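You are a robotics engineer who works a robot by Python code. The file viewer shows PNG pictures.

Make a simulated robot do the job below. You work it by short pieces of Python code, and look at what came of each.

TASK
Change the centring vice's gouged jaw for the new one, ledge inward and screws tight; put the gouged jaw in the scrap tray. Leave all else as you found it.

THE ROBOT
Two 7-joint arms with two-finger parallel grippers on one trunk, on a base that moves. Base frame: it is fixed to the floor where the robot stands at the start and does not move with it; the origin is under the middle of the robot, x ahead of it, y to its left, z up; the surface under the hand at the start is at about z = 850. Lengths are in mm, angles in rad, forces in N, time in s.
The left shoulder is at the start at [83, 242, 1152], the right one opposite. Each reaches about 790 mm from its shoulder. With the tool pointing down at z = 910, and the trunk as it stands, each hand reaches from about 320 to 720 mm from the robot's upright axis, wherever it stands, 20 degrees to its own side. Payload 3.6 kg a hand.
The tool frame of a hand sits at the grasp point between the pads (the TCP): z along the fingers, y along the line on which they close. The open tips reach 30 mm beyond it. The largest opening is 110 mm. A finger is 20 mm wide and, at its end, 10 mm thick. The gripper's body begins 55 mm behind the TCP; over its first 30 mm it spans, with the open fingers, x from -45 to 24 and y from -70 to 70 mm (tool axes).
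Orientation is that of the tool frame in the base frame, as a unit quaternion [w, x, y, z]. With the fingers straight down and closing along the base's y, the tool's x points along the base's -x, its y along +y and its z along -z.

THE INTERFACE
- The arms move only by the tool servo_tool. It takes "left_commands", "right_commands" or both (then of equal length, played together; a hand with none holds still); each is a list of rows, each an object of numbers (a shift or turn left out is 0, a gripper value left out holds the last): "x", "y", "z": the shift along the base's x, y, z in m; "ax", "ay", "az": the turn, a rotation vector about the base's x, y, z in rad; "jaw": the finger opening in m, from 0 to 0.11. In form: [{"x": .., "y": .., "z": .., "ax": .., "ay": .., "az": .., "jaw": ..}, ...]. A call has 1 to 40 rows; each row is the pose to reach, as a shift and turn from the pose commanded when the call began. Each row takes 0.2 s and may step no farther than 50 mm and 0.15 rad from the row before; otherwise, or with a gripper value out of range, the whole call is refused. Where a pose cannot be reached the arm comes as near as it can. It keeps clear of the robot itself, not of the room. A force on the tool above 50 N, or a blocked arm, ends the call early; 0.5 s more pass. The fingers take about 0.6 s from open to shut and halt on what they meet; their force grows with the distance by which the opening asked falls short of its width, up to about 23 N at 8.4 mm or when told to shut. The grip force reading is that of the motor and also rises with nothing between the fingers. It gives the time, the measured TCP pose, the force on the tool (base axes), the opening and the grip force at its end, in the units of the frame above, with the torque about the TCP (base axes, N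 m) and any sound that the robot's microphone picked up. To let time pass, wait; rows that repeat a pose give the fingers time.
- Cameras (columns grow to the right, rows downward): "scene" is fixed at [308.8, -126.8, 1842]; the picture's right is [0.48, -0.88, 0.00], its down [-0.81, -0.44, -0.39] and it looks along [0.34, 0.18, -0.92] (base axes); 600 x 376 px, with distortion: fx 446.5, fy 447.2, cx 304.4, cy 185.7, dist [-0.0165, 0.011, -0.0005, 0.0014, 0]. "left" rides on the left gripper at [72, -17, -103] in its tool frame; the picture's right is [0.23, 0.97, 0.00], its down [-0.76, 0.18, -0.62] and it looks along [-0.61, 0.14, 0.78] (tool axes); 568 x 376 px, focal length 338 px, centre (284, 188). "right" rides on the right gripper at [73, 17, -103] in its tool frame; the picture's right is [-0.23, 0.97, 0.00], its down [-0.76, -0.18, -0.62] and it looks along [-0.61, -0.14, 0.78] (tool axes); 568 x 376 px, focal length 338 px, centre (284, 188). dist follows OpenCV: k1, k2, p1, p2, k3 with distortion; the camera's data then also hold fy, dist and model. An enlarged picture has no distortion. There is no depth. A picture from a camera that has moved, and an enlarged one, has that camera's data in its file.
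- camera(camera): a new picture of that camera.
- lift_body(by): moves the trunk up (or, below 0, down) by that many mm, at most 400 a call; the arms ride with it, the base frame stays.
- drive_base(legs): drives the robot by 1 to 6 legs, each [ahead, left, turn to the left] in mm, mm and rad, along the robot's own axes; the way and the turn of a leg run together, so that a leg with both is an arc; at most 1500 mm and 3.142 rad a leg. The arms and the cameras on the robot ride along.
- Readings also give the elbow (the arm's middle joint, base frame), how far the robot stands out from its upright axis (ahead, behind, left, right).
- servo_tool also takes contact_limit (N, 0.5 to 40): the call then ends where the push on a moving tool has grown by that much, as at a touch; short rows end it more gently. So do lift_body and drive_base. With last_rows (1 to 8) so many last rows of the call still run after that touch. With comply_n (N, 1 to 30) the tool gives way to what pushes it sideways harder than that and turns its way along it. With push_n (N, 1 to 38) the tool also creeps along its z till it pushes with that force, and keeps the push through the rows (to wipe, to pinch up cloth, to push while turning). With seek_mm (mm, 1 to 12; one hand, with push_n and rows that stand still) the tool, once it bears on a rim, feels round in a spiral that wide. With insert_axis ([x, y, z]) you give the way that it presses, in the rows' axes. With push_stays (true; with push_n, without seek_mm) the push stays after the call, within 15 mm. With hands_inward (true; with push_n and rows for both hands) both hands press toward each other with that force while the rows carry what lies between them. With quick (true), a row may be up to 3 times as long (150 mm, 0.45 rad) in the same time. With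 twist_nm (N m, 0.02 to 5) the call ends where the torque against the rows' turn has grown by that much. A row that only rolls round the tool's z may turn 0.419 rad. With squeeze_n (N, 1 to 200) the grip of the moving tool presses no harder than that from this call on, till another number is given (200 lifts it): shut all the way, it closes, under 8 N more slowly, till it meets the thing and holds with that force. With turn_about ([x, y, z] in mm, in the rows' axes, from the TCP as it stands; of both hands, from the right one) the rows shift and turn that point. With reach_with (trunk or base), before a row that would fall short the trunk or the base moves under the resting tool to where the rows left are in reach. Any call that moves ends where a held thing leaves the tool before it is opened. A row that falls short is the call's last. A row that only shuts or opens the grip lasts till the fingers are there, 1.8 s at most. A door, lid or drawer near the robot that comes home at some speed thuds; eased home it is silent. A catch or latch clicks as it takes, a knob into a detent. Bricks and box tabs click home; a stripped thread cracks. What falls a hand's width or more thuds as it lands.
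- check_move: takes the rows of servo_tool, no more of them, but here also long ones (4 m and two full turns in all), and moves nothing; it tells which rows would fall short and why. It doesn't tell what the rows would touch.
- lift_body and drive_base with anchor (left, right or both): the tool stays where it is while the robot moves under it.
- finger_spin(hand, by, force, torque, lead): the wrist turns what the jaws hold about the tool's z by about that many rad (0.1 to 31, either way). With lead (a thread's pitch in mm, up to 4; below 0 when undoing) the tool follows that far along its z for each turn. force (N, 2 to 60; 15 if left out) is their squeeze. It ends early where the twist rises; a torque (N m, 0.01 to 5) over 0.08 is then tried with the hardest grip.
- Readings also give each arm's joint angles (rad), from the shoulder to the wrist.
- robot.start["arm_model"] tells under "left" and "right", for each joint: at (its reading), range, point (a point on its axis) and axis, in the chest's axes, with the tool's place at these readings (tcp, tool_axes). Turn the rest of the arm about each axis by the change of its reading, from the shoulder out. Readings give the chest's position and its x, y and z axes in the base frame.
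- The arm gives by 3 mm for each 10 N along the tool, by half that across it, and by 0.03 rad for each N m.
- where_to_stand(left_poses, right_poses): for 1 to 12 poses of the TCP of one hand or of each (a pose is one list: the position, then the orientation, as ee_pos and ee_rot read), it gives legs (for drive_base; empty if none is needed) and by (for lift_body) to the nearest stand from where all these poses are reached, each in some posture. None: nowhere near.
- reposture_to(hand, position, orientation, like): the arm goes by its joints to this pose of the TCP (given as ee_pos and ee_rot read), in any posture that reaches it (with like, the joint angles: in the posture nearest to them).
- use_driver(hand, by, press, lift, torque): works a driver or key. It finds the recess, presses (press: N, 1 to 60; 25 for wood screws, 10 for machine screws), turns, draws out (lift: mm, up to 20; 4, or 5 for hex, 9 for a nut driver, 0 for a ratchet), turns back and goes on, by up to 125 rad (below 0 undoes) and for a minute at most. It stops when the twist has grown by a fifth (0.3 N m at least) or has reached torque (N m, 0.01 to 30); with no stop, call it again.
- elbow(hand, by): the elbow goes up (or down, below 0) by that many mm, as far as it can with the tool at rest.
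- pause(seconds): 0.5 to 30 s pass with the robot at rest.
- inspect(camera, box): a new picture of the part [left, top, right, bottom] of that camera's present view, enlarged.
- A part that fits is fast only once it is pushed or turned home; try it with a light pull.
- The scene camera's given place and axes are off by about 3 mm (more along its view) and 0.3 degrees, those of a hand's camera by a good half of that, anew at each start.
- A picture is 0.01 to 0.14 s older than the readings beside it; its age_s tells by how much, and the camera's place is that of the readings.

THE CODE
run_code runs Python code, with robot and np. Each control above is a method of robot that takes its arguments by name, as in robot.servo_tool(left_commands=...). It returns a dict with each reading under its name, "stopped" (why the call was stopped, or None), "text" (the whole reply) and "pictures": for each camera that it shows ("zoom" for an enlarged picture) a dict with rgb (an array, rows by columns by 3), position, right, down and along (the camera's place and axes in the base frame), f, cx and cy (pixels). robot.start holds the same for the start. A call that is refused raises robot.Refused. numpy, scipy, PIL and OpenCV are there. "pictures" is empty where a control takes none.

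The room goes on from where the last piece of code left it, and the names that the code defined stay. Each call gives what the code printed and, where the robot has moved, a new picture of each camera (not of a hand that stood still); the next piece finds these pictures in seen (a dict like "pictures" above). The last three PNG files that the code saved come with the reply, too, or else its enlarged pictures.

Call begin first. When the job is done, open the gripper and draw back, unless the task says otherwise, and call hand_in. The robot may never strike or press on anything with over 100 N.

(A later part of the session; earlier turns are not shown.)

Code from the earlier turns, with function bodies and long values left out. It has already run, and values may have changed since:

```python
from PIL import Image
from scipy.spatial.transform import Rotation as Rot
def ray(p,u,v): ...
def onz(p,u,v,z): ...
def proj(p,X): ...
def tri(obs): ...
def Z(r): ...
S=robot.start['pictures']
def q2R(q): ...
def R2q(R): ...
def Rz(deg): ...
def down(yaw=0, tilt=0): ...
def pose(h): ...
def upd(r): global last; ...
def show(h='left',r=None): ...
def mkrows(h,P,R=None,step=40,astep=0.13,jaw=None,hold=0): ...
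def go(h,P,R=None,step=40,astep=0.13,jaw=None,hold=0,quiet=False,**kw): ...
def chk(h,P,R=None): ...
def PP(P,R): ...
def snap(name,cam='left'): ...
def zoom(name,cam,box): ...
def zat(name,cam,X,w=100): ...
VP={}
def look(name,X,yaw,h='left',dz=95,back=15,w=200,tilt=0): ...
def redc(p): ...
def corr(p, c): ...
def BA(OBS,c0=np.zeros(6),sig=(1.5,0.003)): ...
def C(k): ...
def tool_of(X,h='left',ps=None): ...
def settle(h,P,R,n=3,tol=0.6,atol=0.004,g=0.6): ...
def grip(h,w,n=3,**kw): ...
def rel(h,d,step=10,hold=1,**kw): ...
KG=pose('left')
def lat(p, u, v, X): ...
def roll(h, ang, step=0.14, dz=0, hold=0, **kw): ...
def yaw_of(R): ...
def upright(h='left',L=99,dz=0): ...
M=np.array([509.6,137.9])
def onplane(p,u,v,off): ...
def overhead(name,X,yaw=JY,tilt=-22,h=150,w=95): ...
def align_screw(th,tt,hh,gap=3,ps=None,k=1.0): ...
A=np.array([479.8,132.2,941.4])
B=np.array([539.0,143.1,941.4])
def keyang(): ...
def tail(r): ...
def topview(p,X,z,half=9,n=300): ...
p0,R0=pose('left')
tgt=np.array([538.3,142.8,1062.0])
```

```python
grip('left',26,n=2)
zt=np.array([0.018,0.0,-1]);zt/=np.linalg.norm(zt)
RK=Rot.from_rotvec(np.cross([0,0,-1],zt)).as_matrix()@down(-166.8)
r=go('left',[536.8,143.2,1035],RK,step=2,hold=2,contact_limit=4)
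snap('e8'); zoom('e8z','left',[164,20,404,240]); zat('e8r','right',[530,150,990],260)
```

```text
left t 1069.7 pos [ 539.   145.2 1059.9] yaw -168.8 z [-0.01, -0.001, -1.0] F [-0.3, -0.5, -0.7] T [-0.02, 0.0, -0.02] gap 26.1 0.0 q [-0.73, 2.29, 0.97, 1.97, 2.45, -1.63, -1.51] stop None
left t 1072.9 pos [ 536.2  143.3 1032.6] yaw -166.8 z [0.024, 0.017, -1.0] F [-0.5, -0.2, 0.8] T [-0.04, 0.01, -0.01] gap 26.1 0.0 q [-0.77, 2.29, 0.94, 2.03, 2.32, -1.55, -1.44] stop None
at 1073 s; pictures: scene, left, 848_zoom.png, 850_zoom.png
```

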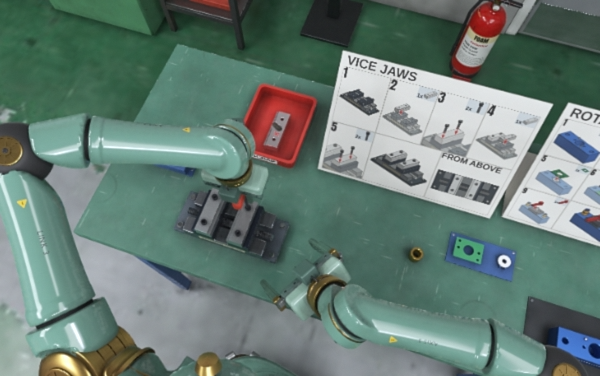

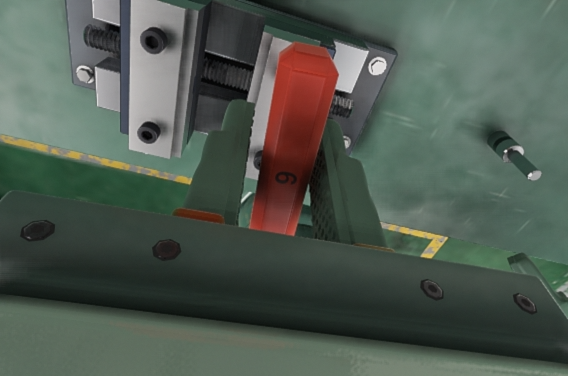

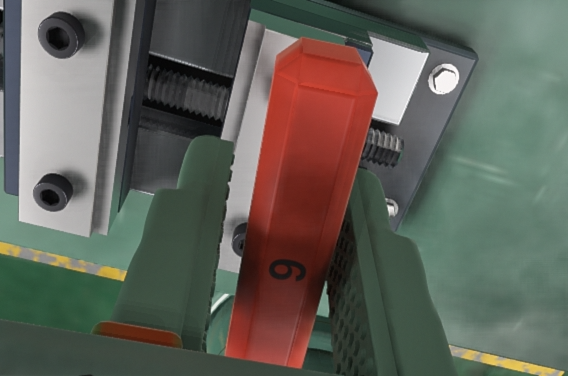

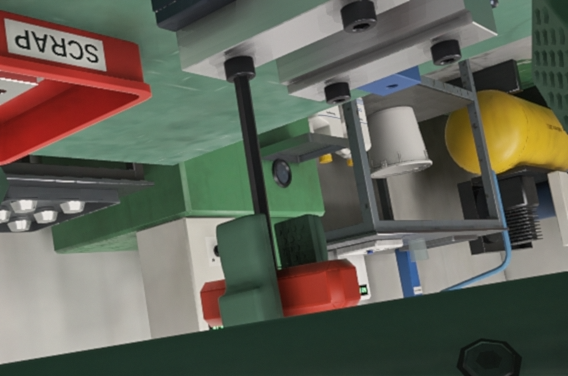

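```python
t=tool_of(onz(C('e8'),286,178,1046.3)); t0=tool_of(onz(C('t3') if False else C('kg2'),281,187,KG[0][2]+12),ps=KG); print(t,t0)
p,R=pose('left'); d=R@np.array([t[0]-t0[0],t[1]-t0[1],0]); print(p+d)
P=np.array([p[0]+d[0],p[1]+d[1],1034.3])
r=go('left',P,down(-166.3),step=1.5,astep=0.01,hold=2); settle('left',P,down(-166.3),n=2); show()
grip('left',0,n=5,squeeze_n=200)
snap('e9'); zat('e9r','right',[530,150,990],260)
```

```text
[  6.23  -0.07 -13.53] [ -0.31   0.64 -12.  ]
[ 542.41  145.48 1032.79]
left t 1074.4 pos [ 542.4  147.1 1034.3] yaw -166.3 z [0.001, 0.008, -1.0] F [-0.2, 1.1, 0.0] T [0.01, 0.04, 0.01] gap 26.1 0.0 q [-0.78, 2.3, 0.94, 1.99, 2.35, -1.56, -1.47] stop None
left t 1075.9 pos [ 542.8  146.2 1035.3] yaw -166.3 z [0.002, -0.002, -1.0] F [-0.3, 0.1, -0.4] T [0.02, 0.0, 0.02] gap 26.1 0.1 q [-0.78, 2.29, 0.95, 1.98, 2.36, -1.56, -1.48] stop None
left t 1077.3 pos [ 543.2  145.9 1035.1] yaw -166.3 z [-0.002, -0.004, -1.0] F [0.2, -1.2, 0.6] T [-0.14, 0.0, 0.03] gap 17.6 22.9 q [-0.78, 2.29, 0.95, 1.98, 2.36, -1.56, -1.48] stop None
at 1077 s; pictures: scene, left, 858_zoom.png
```

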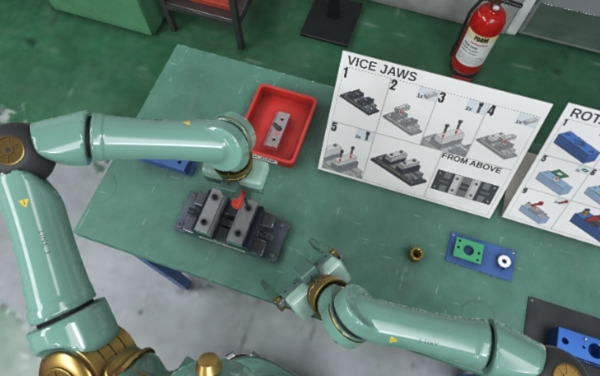

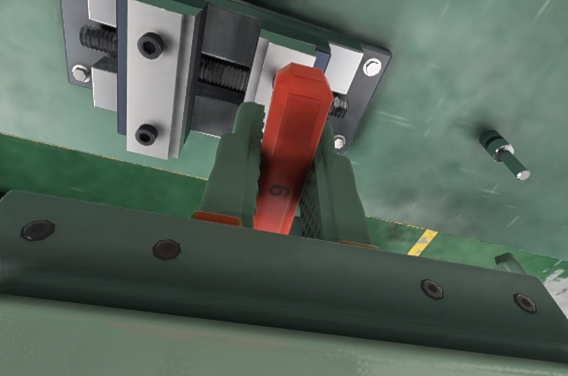

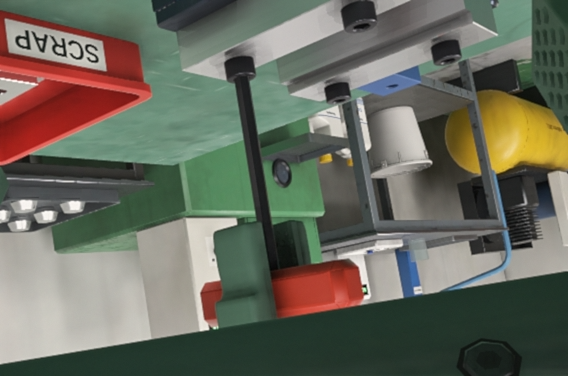

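```python
r=rel('left',[-1.2,-2.0,0],step=1,hold=4); print(r.get('left_mean force'))
tot=0
for i in range(8):
    r=roll('left',0.035,hold=2); tot+=0.035; print(round(tot,3),keyang(),r['text'].split('chest axes')[1].split('\n')[1:])
    if r['left_finger_gap']>18.5 or abs(r['left_torque'][2])>0.62: break
```

```text
left t 1078.8 pos [ 542.4  144.1 1035.1] yaw -166.4 z [0.002, 0.002, -1.0] F [0.5, 1.0, 1.1] T [0.11, -0.08, -0.01] gap 17.4 23.3 q [-0.78, 2.3, 0.94, 1.99, 2.36, -1.56, -1.47] stop None
[1.04, 1.16, 1.47]
left t 1079.5 pos [ 542.   143.9 1035.1] yaw -168.2 z [0.008, 0.003, -1.0] F [1.2, 0.1, 2.6] T [0.07, -0.13, 0.12] gap 17.4 22.4 q [-0.78, 2.3, 0.95, 1.99, 2.35, -1.56, -1.5] stop None
0.035 301.1 []
left t 1080.2 pos [ 541.7  142.8 1035.2] yaw -169.3 z [0.004, 0.002, -1.0] F [-1.6, 0.8, 1.2] T [0.1, -0.18, 0.42] gap 17.5 23.2 q [-0.78, 2.3, 0.95, 1.99, 2.35, -1.56, -1.52] stop None
0.07 300.2 []
left t 1080.9 pos [ 541.5  142.6 1035.2] yaw -171.5 z [0.004, 0.004, -1.0] F [-2.4, -1.1, 1.3] T [-0.03, -0.04, 0.52] gap 17.6 22.2 q [-0.79, 2.29, 0.96, 1.99, 2.35, -1.56, -1.55] stop None
0.105 298.6 []
left t 1081.8 pos [ 541.4  142.4 1035.1] yaw -173.5 z [0.002, 0.002, -1.0] F [-0.4, 0.1, 1.5] T [0.13, -0.11, 0.49] gap 18.0 23.1 q [-0.79, 2.29, 0.96, 1.99, 2.35, -1.57, -1.58] stop None
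0.14 297.5 []
left t 1082.4 pos [ 541.4  142.3 1035.1] yaw -175.5 z [0.0, 0.0, -1.0] F [-2.2, -2.3, 1.6] T [0.07, 0.02, 0.54] gap 18.5 22.7 q [-0.8, 2.29, 0.97, 1.99, 2.36, -1.57, -1.62] stop None
0.175 296.1 []
left t 1083.1 pos [ 541.5  142.3 1035.1] yaw -177.3 z [-0.002, -0.0, -1.0] F [-1.9, -0.7, 2.1] T [0.04, 0.03, 0.55] gap 18.3 23.0 q [-0.8, 2.29, 0.98, 1.99, 2.36, -1.58, -1.65] stop None
0.21 295.1 []
left t 1083.8 pos [ 542.6  142.3 1033.5] yaw -179.3 z [-0.0, 0.002, -1.0] F [-0.2, 0.1, 2.3] T [-0.13, 0.06, 0.53] gap 19.0 22.8 q [-0.84, 2.28, 1.02, 1.99, 2.34, -1.6, -1.66] stop None
0.245 294.2 []
at 1084 s; pictures: scene, left
```

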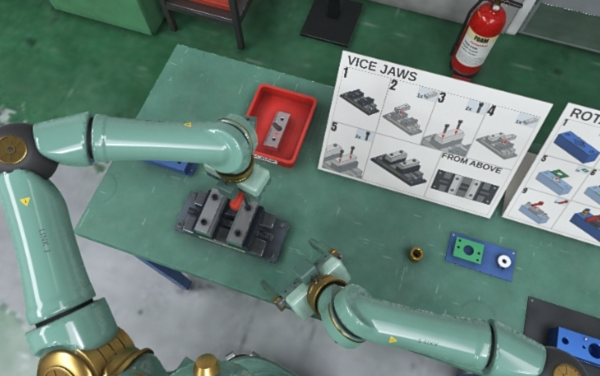

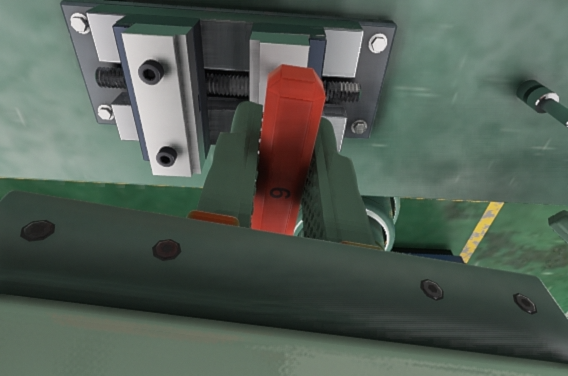

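```python
for i in range(8):
    r=roll('left',-0.03,hold=2); print(keyang())
    if r['left_torque'][2]<0.06: break
r=roll('left',-0.035,hold=3); print(r.get('left_mean force'))
r=rel('left',[0,0,14],step=1.5,hold=1,contact_limit=8); tail(r)
zat('y6','right',[B[0],B[1],950],95)
```

```text
left t 1084.5 pos [ 542.5  142.2 1033.5] yaw -178.4 z [-0.0, 0.004, -1.0] F [1.4, 1.4, 1.2] T [-0.01, 0.0, 0.32] gap 18.5 23.1 q [-0.84, 2.28, 1.01, 1.99, 2.34, -1.6, -1.65] stop None
295.5
left t 1085.2 pos [ 542.2  142.6 1033.5] yaw -176.3 z [0.0, -0.002, -1.0] F [-0.4, -2.2, 2.0] T [-0.07, -0.03, 0.28] gap 17.8 22.9 q [-0.83, 2.28, 1.0, 1.99, 2.35, -1.59, -1.62] stop None
298.5
left t 1085.9 pos [ 542.4  142.6 1033.4] yaw -175.1 z [-0.002, -0.002, -1.0] F [-0.5, -0.9, 0.1] T [0.0, 0.03, 0.22] gap 17.3 23.0 q [-0.83, 2.28, 1.0, 1.98, 2.35, -1.59, -1.6] stop None
299.9
left t 1086.6 pos [ 542.7  142.7 1033.4] yaw -173.6 z [-0.006, -0.002, -1.0] F [-1.0, -0.5, 0.0] T [-0.01, 0.1, 0.02] gap 17.8 23.0 q [-0.83, 2.28, 0.99, 1.98, 2.35, -1.58, -1.58] stop None
300.6
left t 1087.5 pos [ 542.7  142.6 1033.6] yaw -171.6 z [-0.004, -0.002, -1.0] F [-2.4, -0.9, 0.1] T [-0.01, 0.15, 0.01] gap 17.8 22.7 q [-0.82, 2.29, 0.98, 1.98, 2.35, -1.58, -1.55] stop None
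[-1.37, -0.77, 0.19]
left t 1090.0 pos [ 541.6  142.5 1047.8] yaw -171.6 z [-0.0, 0.002, -1.0] F [-0.7, 0.4, -2.1] T [0.0, 0.04, -0.01] gap 17.8 23.2 q [-0.78, 2.29, 0.98, 1.98, 2.39, -1.6, -1.55] stop None
>>  []
at 1090 s; pictures: scene, left, 887_zoom.png
```

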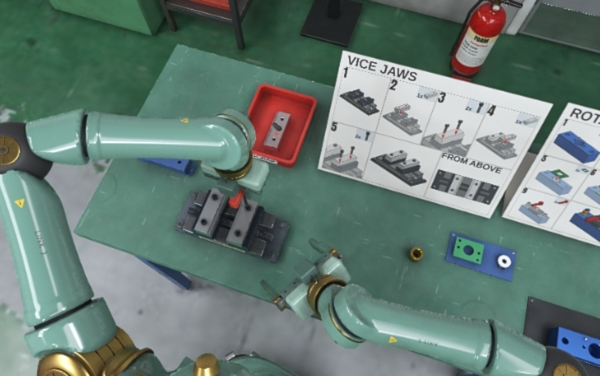

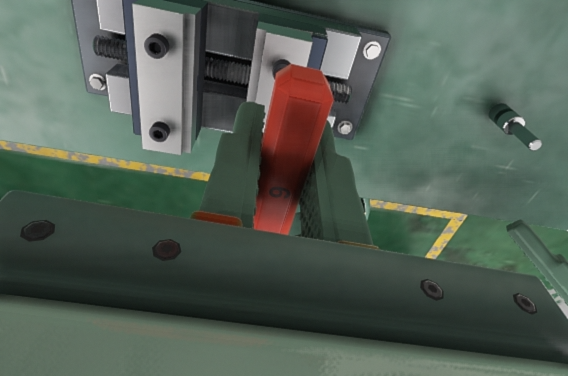

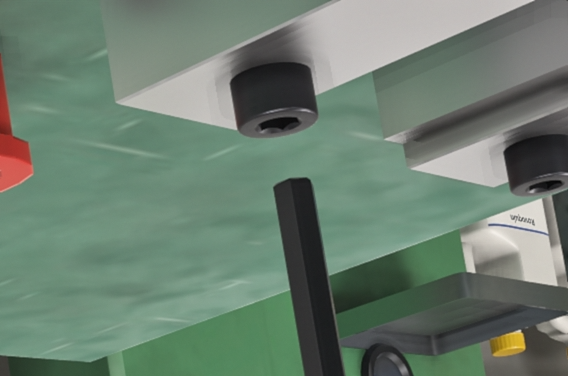

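```python
r=rel('left',[0,0,20],step=7,contact_limit=8)
if not r['stopped']:
    go('left',[505,195,1068],down(-169.5),step=15,hold=2)
    zat('zA','left',A,70); zat('zB','left',B,70)
    ims=[topview(C('a3z'),A,943),topview(C('a3z'),B,943),topview(C('zA'),A,941.4),topview(C('zB'),B,941.4)]
    Image.fromarray(np.hstack(ims)).save('sock.png')
```

```text
left t 1091.2 pos [ 541.8  142.2 1069. ] yaw -171.6 z [-0.0, 0.002, -1.0] F [-0.1, -0.2, 0.4] T [0.02, -0.04, 0.05] gap 17.8 23.2 q [-0.73, 2.3, 0.98, 1.96, 2.46, -1.64, -1.55] stop None
left t 1093.0 pos [ 506.1  196.2 1067.4] yaw -169.3 z [-0.006, -0.005, -1.0] F [-0.4, 0.2, -0.6] T [0.0, 0.0, 0.03] gap 17.8 22.9 q [-0.63, 2.08, 0.92, 2.09, 2.45, -1.74, -1.53] stop None
at 1093 s; pictures: scene, left, sock.png
```

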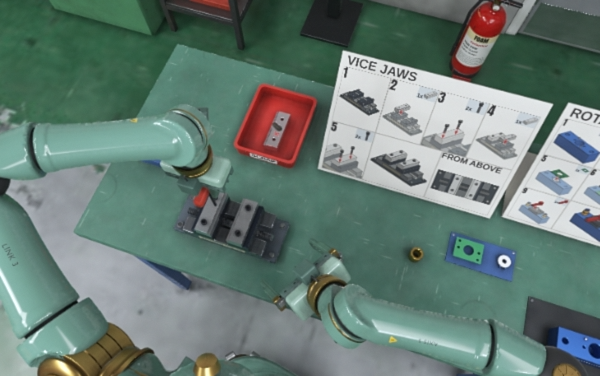

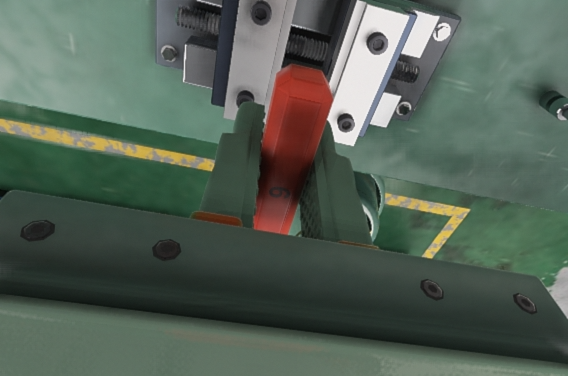

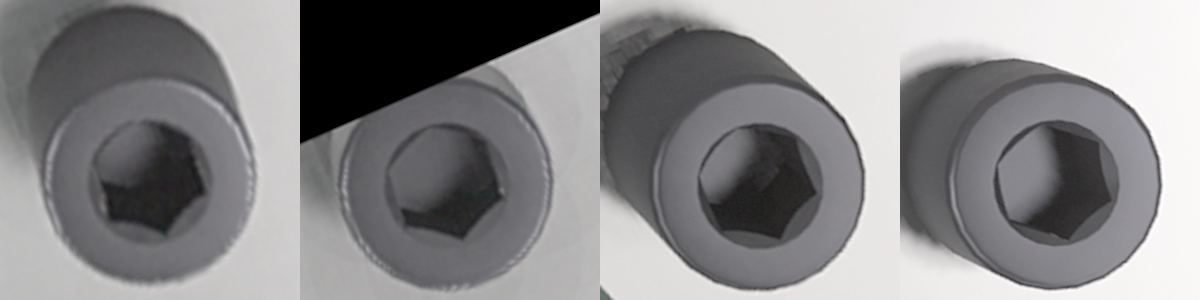

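```python
go('left',[530,260,1085],down(-90),step=30)
go('left',[569.3,366.3,1075],down(10.9),step=30,hold=1)
P=np.array([569.5,366.3,983.])
r=go('left',P,down(10.9),step=15,hold=2,contact_limit=6)
if not r['stopped']: settle('left',P,down(10.9),n=2); show()
zat('ks1','scene',[573,367,885],60); VP['ks1']=pose('left'); zat('ks1r','right',[573,367,890],95)
```

```text
left t 1095.7 pos [ 528.6  259.6 1085. ] yaw -90.1 z [0.001, 0.01, -1.0] F [-0.2, -0.2, -0.3] T [0.04, -0.04, 0.01] gap 17.8 23.1 q [-0.37, 2.12, 0.59, 1.92, 2.52, -1.69, -0.44] stop None
left t 1099.1 pos [ 570.   368.3 1075.9] yaw 10.8 z [0.006, 0.003, -1.0] F [-0.1, -0.5, -1.1] T [0.01, 0.01, -0.03] gap 17.8 22.9 q [-0.32, 2.24, 0.23, 1.56, 2.62, -1.51, 0.77] stop None
left t 1103.3 pos [569.5 365.3 983.9] yaw 10.7 z [-0.002, -0.002, -1.0] F [0.3, -0.1, -0.7] T [0.03, 0.03, -0.05] gap 17.8 22.5 q [-0.52, 2.19, 0.24, 1.61, 2.44, -1.26, 0.74] stop None
left t 1104.7 pos [570.4 365.2 982. ] yaw 11.3 z [-0.004, -0.002, -1.0] F [-0.1, -0.7, -0.8] T [0.01, 0.01, 0.0] gap 17.8 23.2 q [-0.53, 2.19, 0.24, 1.61, 2.44, -1.26, 0.74] stop None
at 1105 s; pictures: scene, left, 902_zoom.png, 904_zoom.png
```

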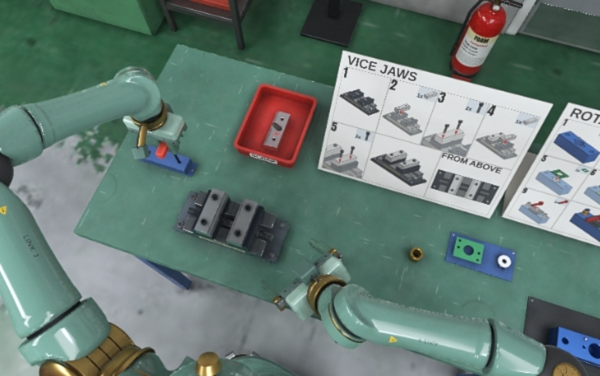

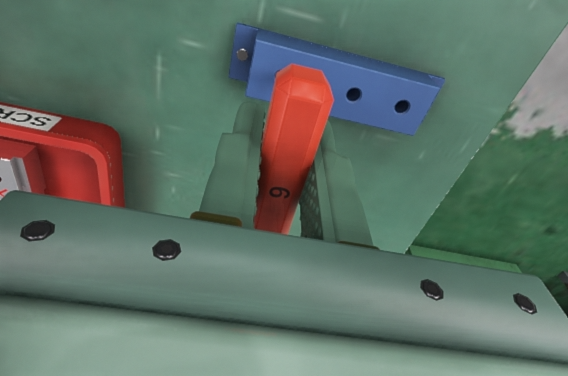

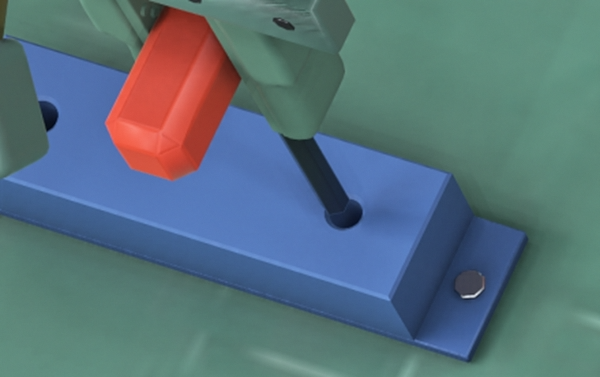

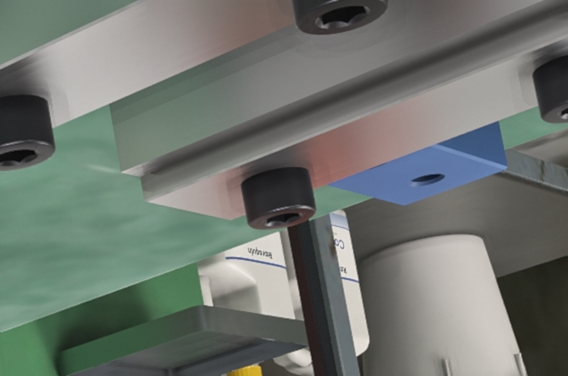

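```python
r=rel('left',[0,0,-35],step=1.5,hold=0,contact_limit=4); tail(r)
zat('ks2','scene',[573,367,885],60)
```

```text
left t 1106.9 pos [569.6 365.  975. ] yaw 10.9 z [0.0, -0.004, -1.0] F [1.2, 0.7, -0.5] T [0.06, -0.06, 0.0] gap 17.8 22.9 q [-0.54, 2.18, 0.25, 1.61, 2.42, -1.24, 0.74] stop stopped in row 8 (left hand): the force on the tool changed by as much as was asked; the commanded pose now lies on the row's line, as far along as the tool got
>> stopped in row 8 (left hand): the force on the tool changed by as much as was asked; the commanded pose now lies on the row's line, as far along as the tool got []
at 1107 s; pictures: scene, left, 908_zoom.png
```

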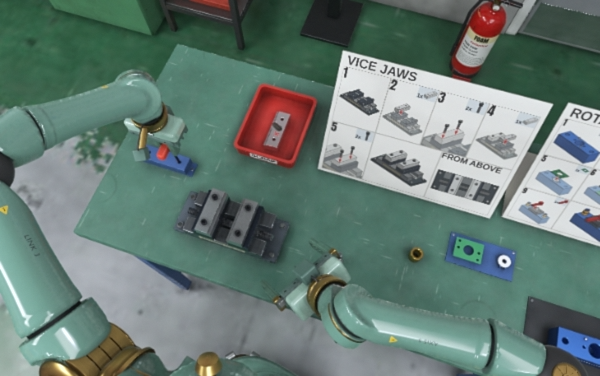

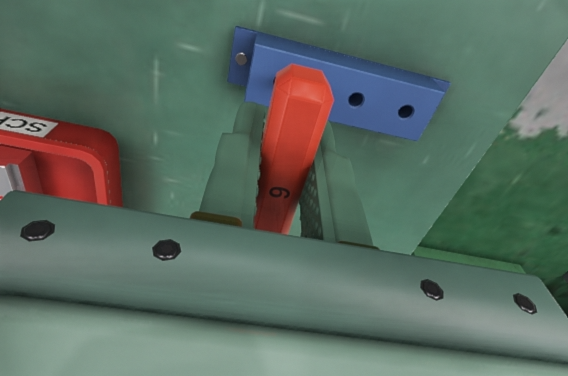

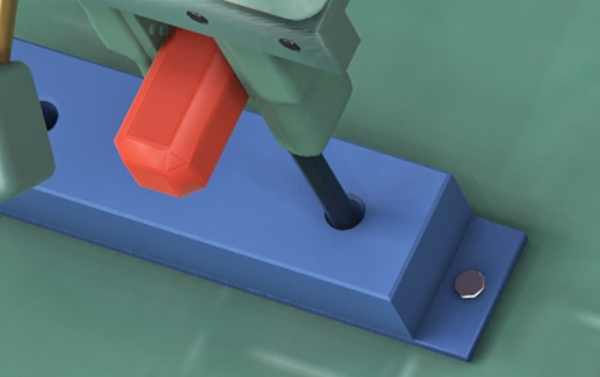

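```python
rel('left',[1.2,1.0,0.3],hold=2)
r=rel('left',[0,0,-27],step=1.5,hold=0,contact_limit=4); tail(r)
zat('ks3','scene',[573,367,885],60)
```

```text
left t 1107.5 pos [569.8 366.3 974.8] yaw 10.9 z [-0.002, -0.004, -1.0] F [0.0, -0.3, -0.6] T [0.01, -0.01, 0.0] gap 17.8 23.1 q [-0.55, 2.18, 0.25, 1.6, 2.43, -1.25, 0.73] stop None
left t 1111.7 pos [569.7 367.3 951.5] yaw 10.8 z [0.005, -0.006, -1.0] F [2.1, -1.4, -0.8] T [-0.03, -0.15, -0.04] gap 17.8 23.0 q [-0.61, 2.18, 0.26, 1.6, 2.38, -1.18, 0.72] stop stopped in row 18 (left hand): the force on the tool changed by as much as was asked; the commanded pose now lies on the row's line, as far along as the tool got
>> stopped in row 18 (left hand): the force on the tool changed by as much as was asked; the commanded pose now lies on the row's line, as far along as the tool got []
at 1112 s; pictures: scene, left, 913_zoom.png
```

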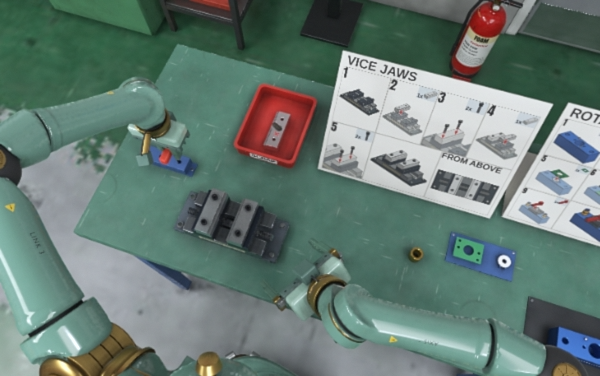

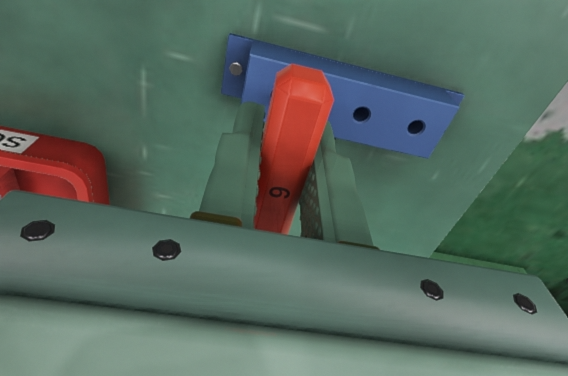

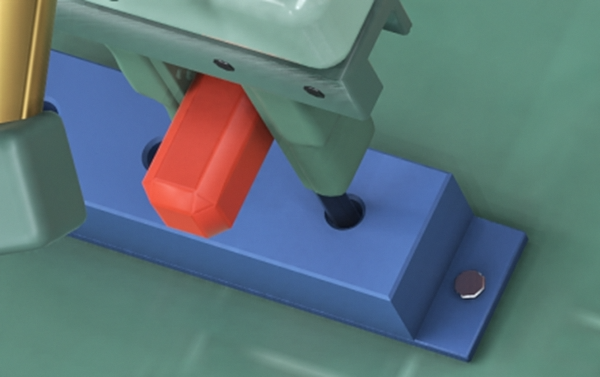

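```python
grip('left',23,n=3); grip('left',50,n=2)
r=rel('left',[0,0,80],step=12,contact_limit=6)
if not r['stopped']:
    go('left',[500,175,1050],down(10.5),step=30,jaw=110,hold=1)
    go('left',[485,178,1030],down(10.5,10),step=30,hold=2)
    zat('fin1','left',[503,176,925],300)
    zat('fin2','right',[M[0],M[1],915],200)
```

```text
left t 1112.6 pos [567.9 366.8 949.5] yaw 10.9 z [0.0, -0.002, -1.0] F [-0.4, -0.2, -0.8] T [0.0, 0.0, 0.0] gap 23.4 0.0 q [-0.61, 2.18, 0.26, 1.6, 2.38, -1.18, 0.72] stop None
left t 1113.5 pos [567.6 366.4 949.9] yaw 10.9 z [0.0, -0.002, -1.0] F [0.0, -0.5, 0.1] T [0.01, -0.01, 0.01] gap 50.4 0.0 q [-0.61, 2.18, 0.26, 1.6, 2.38, -1.18, 0.72] stop None
left t 1117.2 pos [ 569.   368.2 1033.2] yaw 10.9 z [0.0, -0.002, -1.0] F [-0.7, -0.1, -0.3] T [0.0, -0.01, -0.02] gap 50.4 0.0 q [-0.4, 2.21, 0.22, 1.59, 2.54, -1.4, 0.75] stop None
left t 1119.2 pos [ 497.5  174.3 1048.8] yaw 10.6 z [0.001, -0.006, -1.0] F [-0.3, -0.3, 0.4] T [-0.02, 0.01, -0.02] gap 110.3 0.1 q [-0.36, 2.35, 0.49, 2.15, 2.44, -1.29, 1.39] stop None
left t 1120.1 pos [ 487.9  177.8 1031.3] yaw 10.5 z [-0.169, -0.03, -0.985] F [0.7, -0.4, 0.4] T [-0.04, 0.01, -0.01] gap 110.3 0.1 q [-0.48, 2.33, 0.55, 2.07, 2.57, -1.43, 1.36] stop None
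at 1120 s; pictures: scene, left, 921_zoom.png, 923_zoom.png
```

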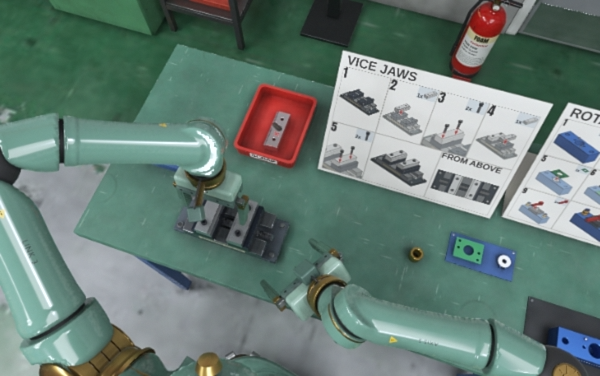

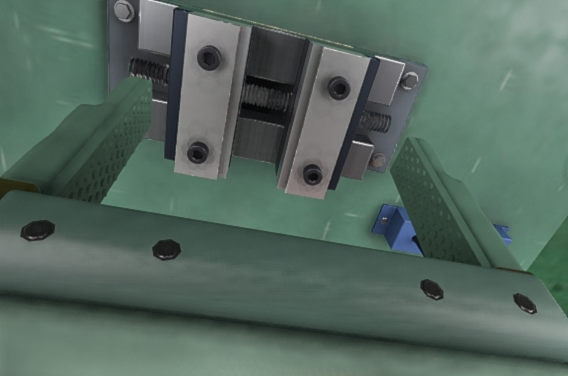

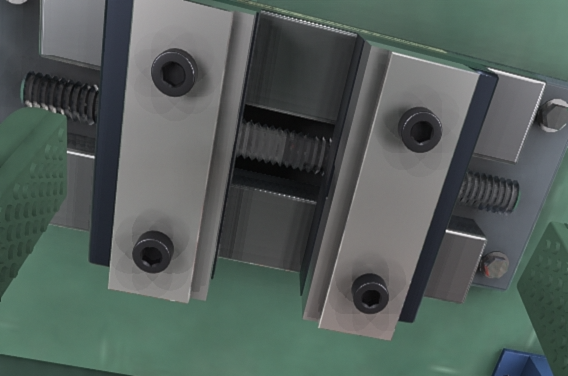

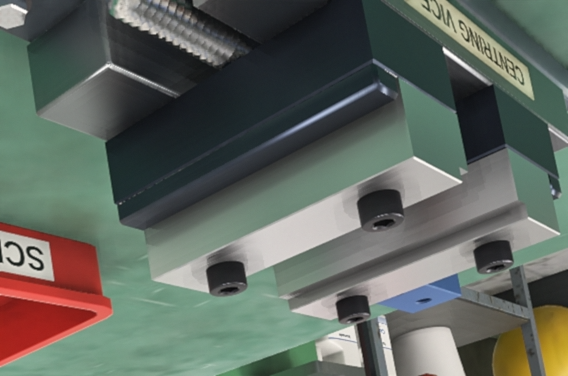

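```python
go('left',[460,230,1130],down(5),step=30)
go('right',[450,-120,1110],down(45,-25),step=30)
go('right',[440,-260,1150],down(0),step=30,hold=1)
r=upd(robot.drive_base(legs=[[-90,0,0]])); print(r['stopped'])
go('left',[330,400,1160],down(0),step=35,hold=1)
show('right')
f=robot.camera(camera='scene')['pictures']['scene']
a=zoom('f1','scene',[120,60,330,280]); b=zoom('f2','scene',[320,200,600,376])
Image.fromarray(np.vstack([S['scene']['rgb'],f['rgb']])).save('cmp.png')
Image.fromarray(a['rgb']).save('fa.png'); Image.fromarray(b['rgb']).save('fb.png')
```

```text
left t 1121.4 pos [ 459.8  229.7 1132.3] yaw 4.9 z [0.004, 0.0, -1.0] F [0.7, -0.3, -0.7] T [0.01, 0.01, -0.02] gap 110.3 0.2 q [-0.01, 2.13, 0.44, 2.15, 2.69, -1.74, 1.34] stop None
right t 1122.9 pos [ 452.4 -121.7 1109.5] yaw 45.3 z [0.291, 0.301, -0.908] F [0.0, 0.2, -0.4] T [0.0, 0.03, -0.01] gap 109.9 0.1 q [2.08, 0.5, -1.47, 2.29, -2.02, 1.6, -2.56] stop None
right t 1124.9 pos [ 438.2 -257.9 1148.7] yaw -0.2 z [-0.0, -0.006, -1.0] F [-0.2, 0.9, 0.2] T [-0.04, 0.03, 0.01] gap 109.9 0.0 q [2.25, 0.77, -1.53, 2.18, -1.74, 2.08, -2.4] stop None
None
left t 1128.1 pos [ 330.6  398.  1156.2] yaw -0.1 z [-0.002, 0.0, -1.0] F [-0.5, -0.3, -0.1] T [-0.02, -0.03, -0.04] gap 110.3 0.2 q [0.7, 1.88, -0.19, 1.89, 2.79, -2.3, 1.09] stop None
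right t 1128.1 pos [ 349.1 -258.7 1149.5] yaw 0.1 z [0.002, -0.004, -1.0] F [0.6, 0.8, -0.1] T [-0.02, -0.02, 0.0] gap 109.9 0.0 q [2.25, 0.76, -1.53, 2.18, -1.74, 2.08, -2.4] stop None
at 1128 s; pictures: scene, right, left, cmp.png, fa.png, fb.png
```

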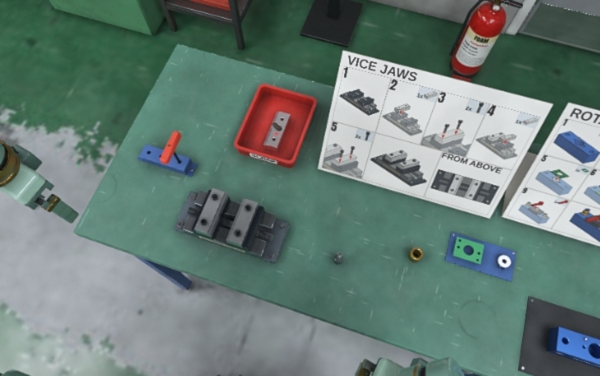

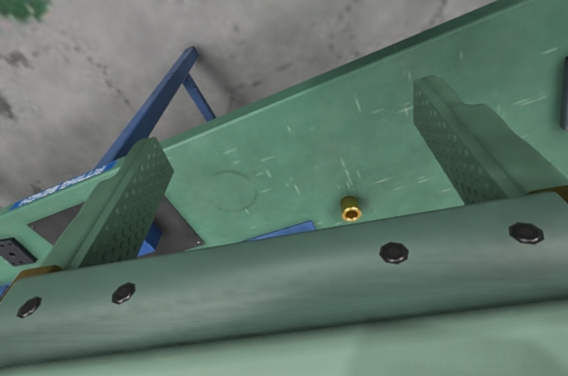

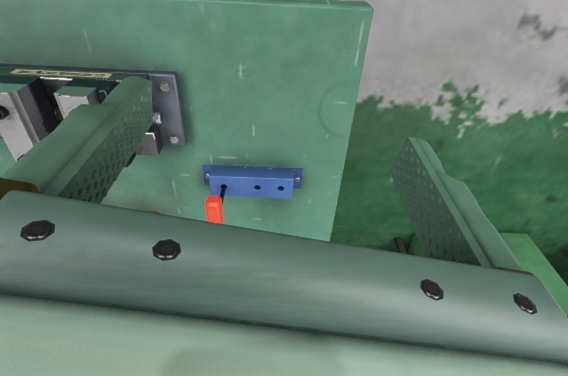

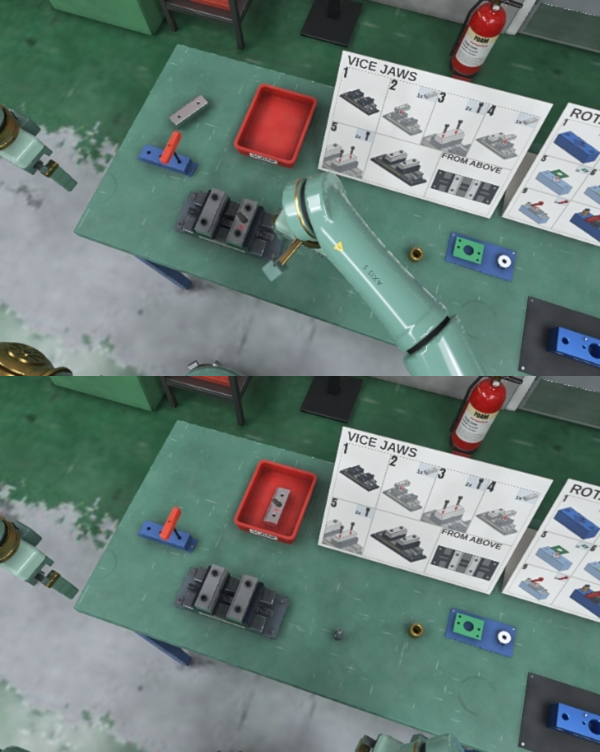

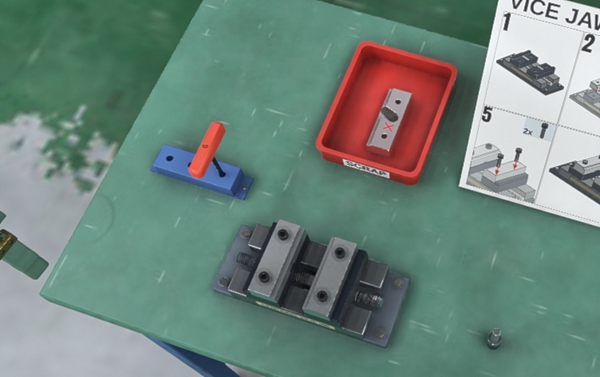

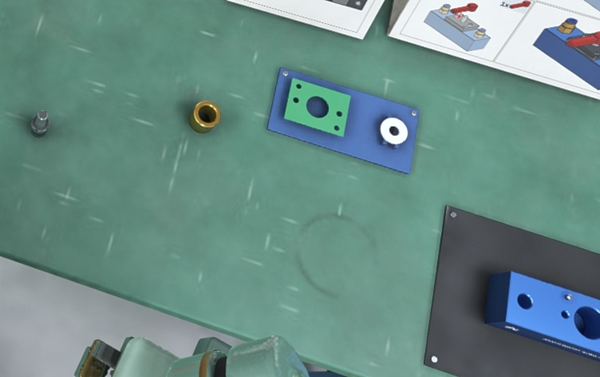

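Request:
hand_in()

```text
Handed in.
```

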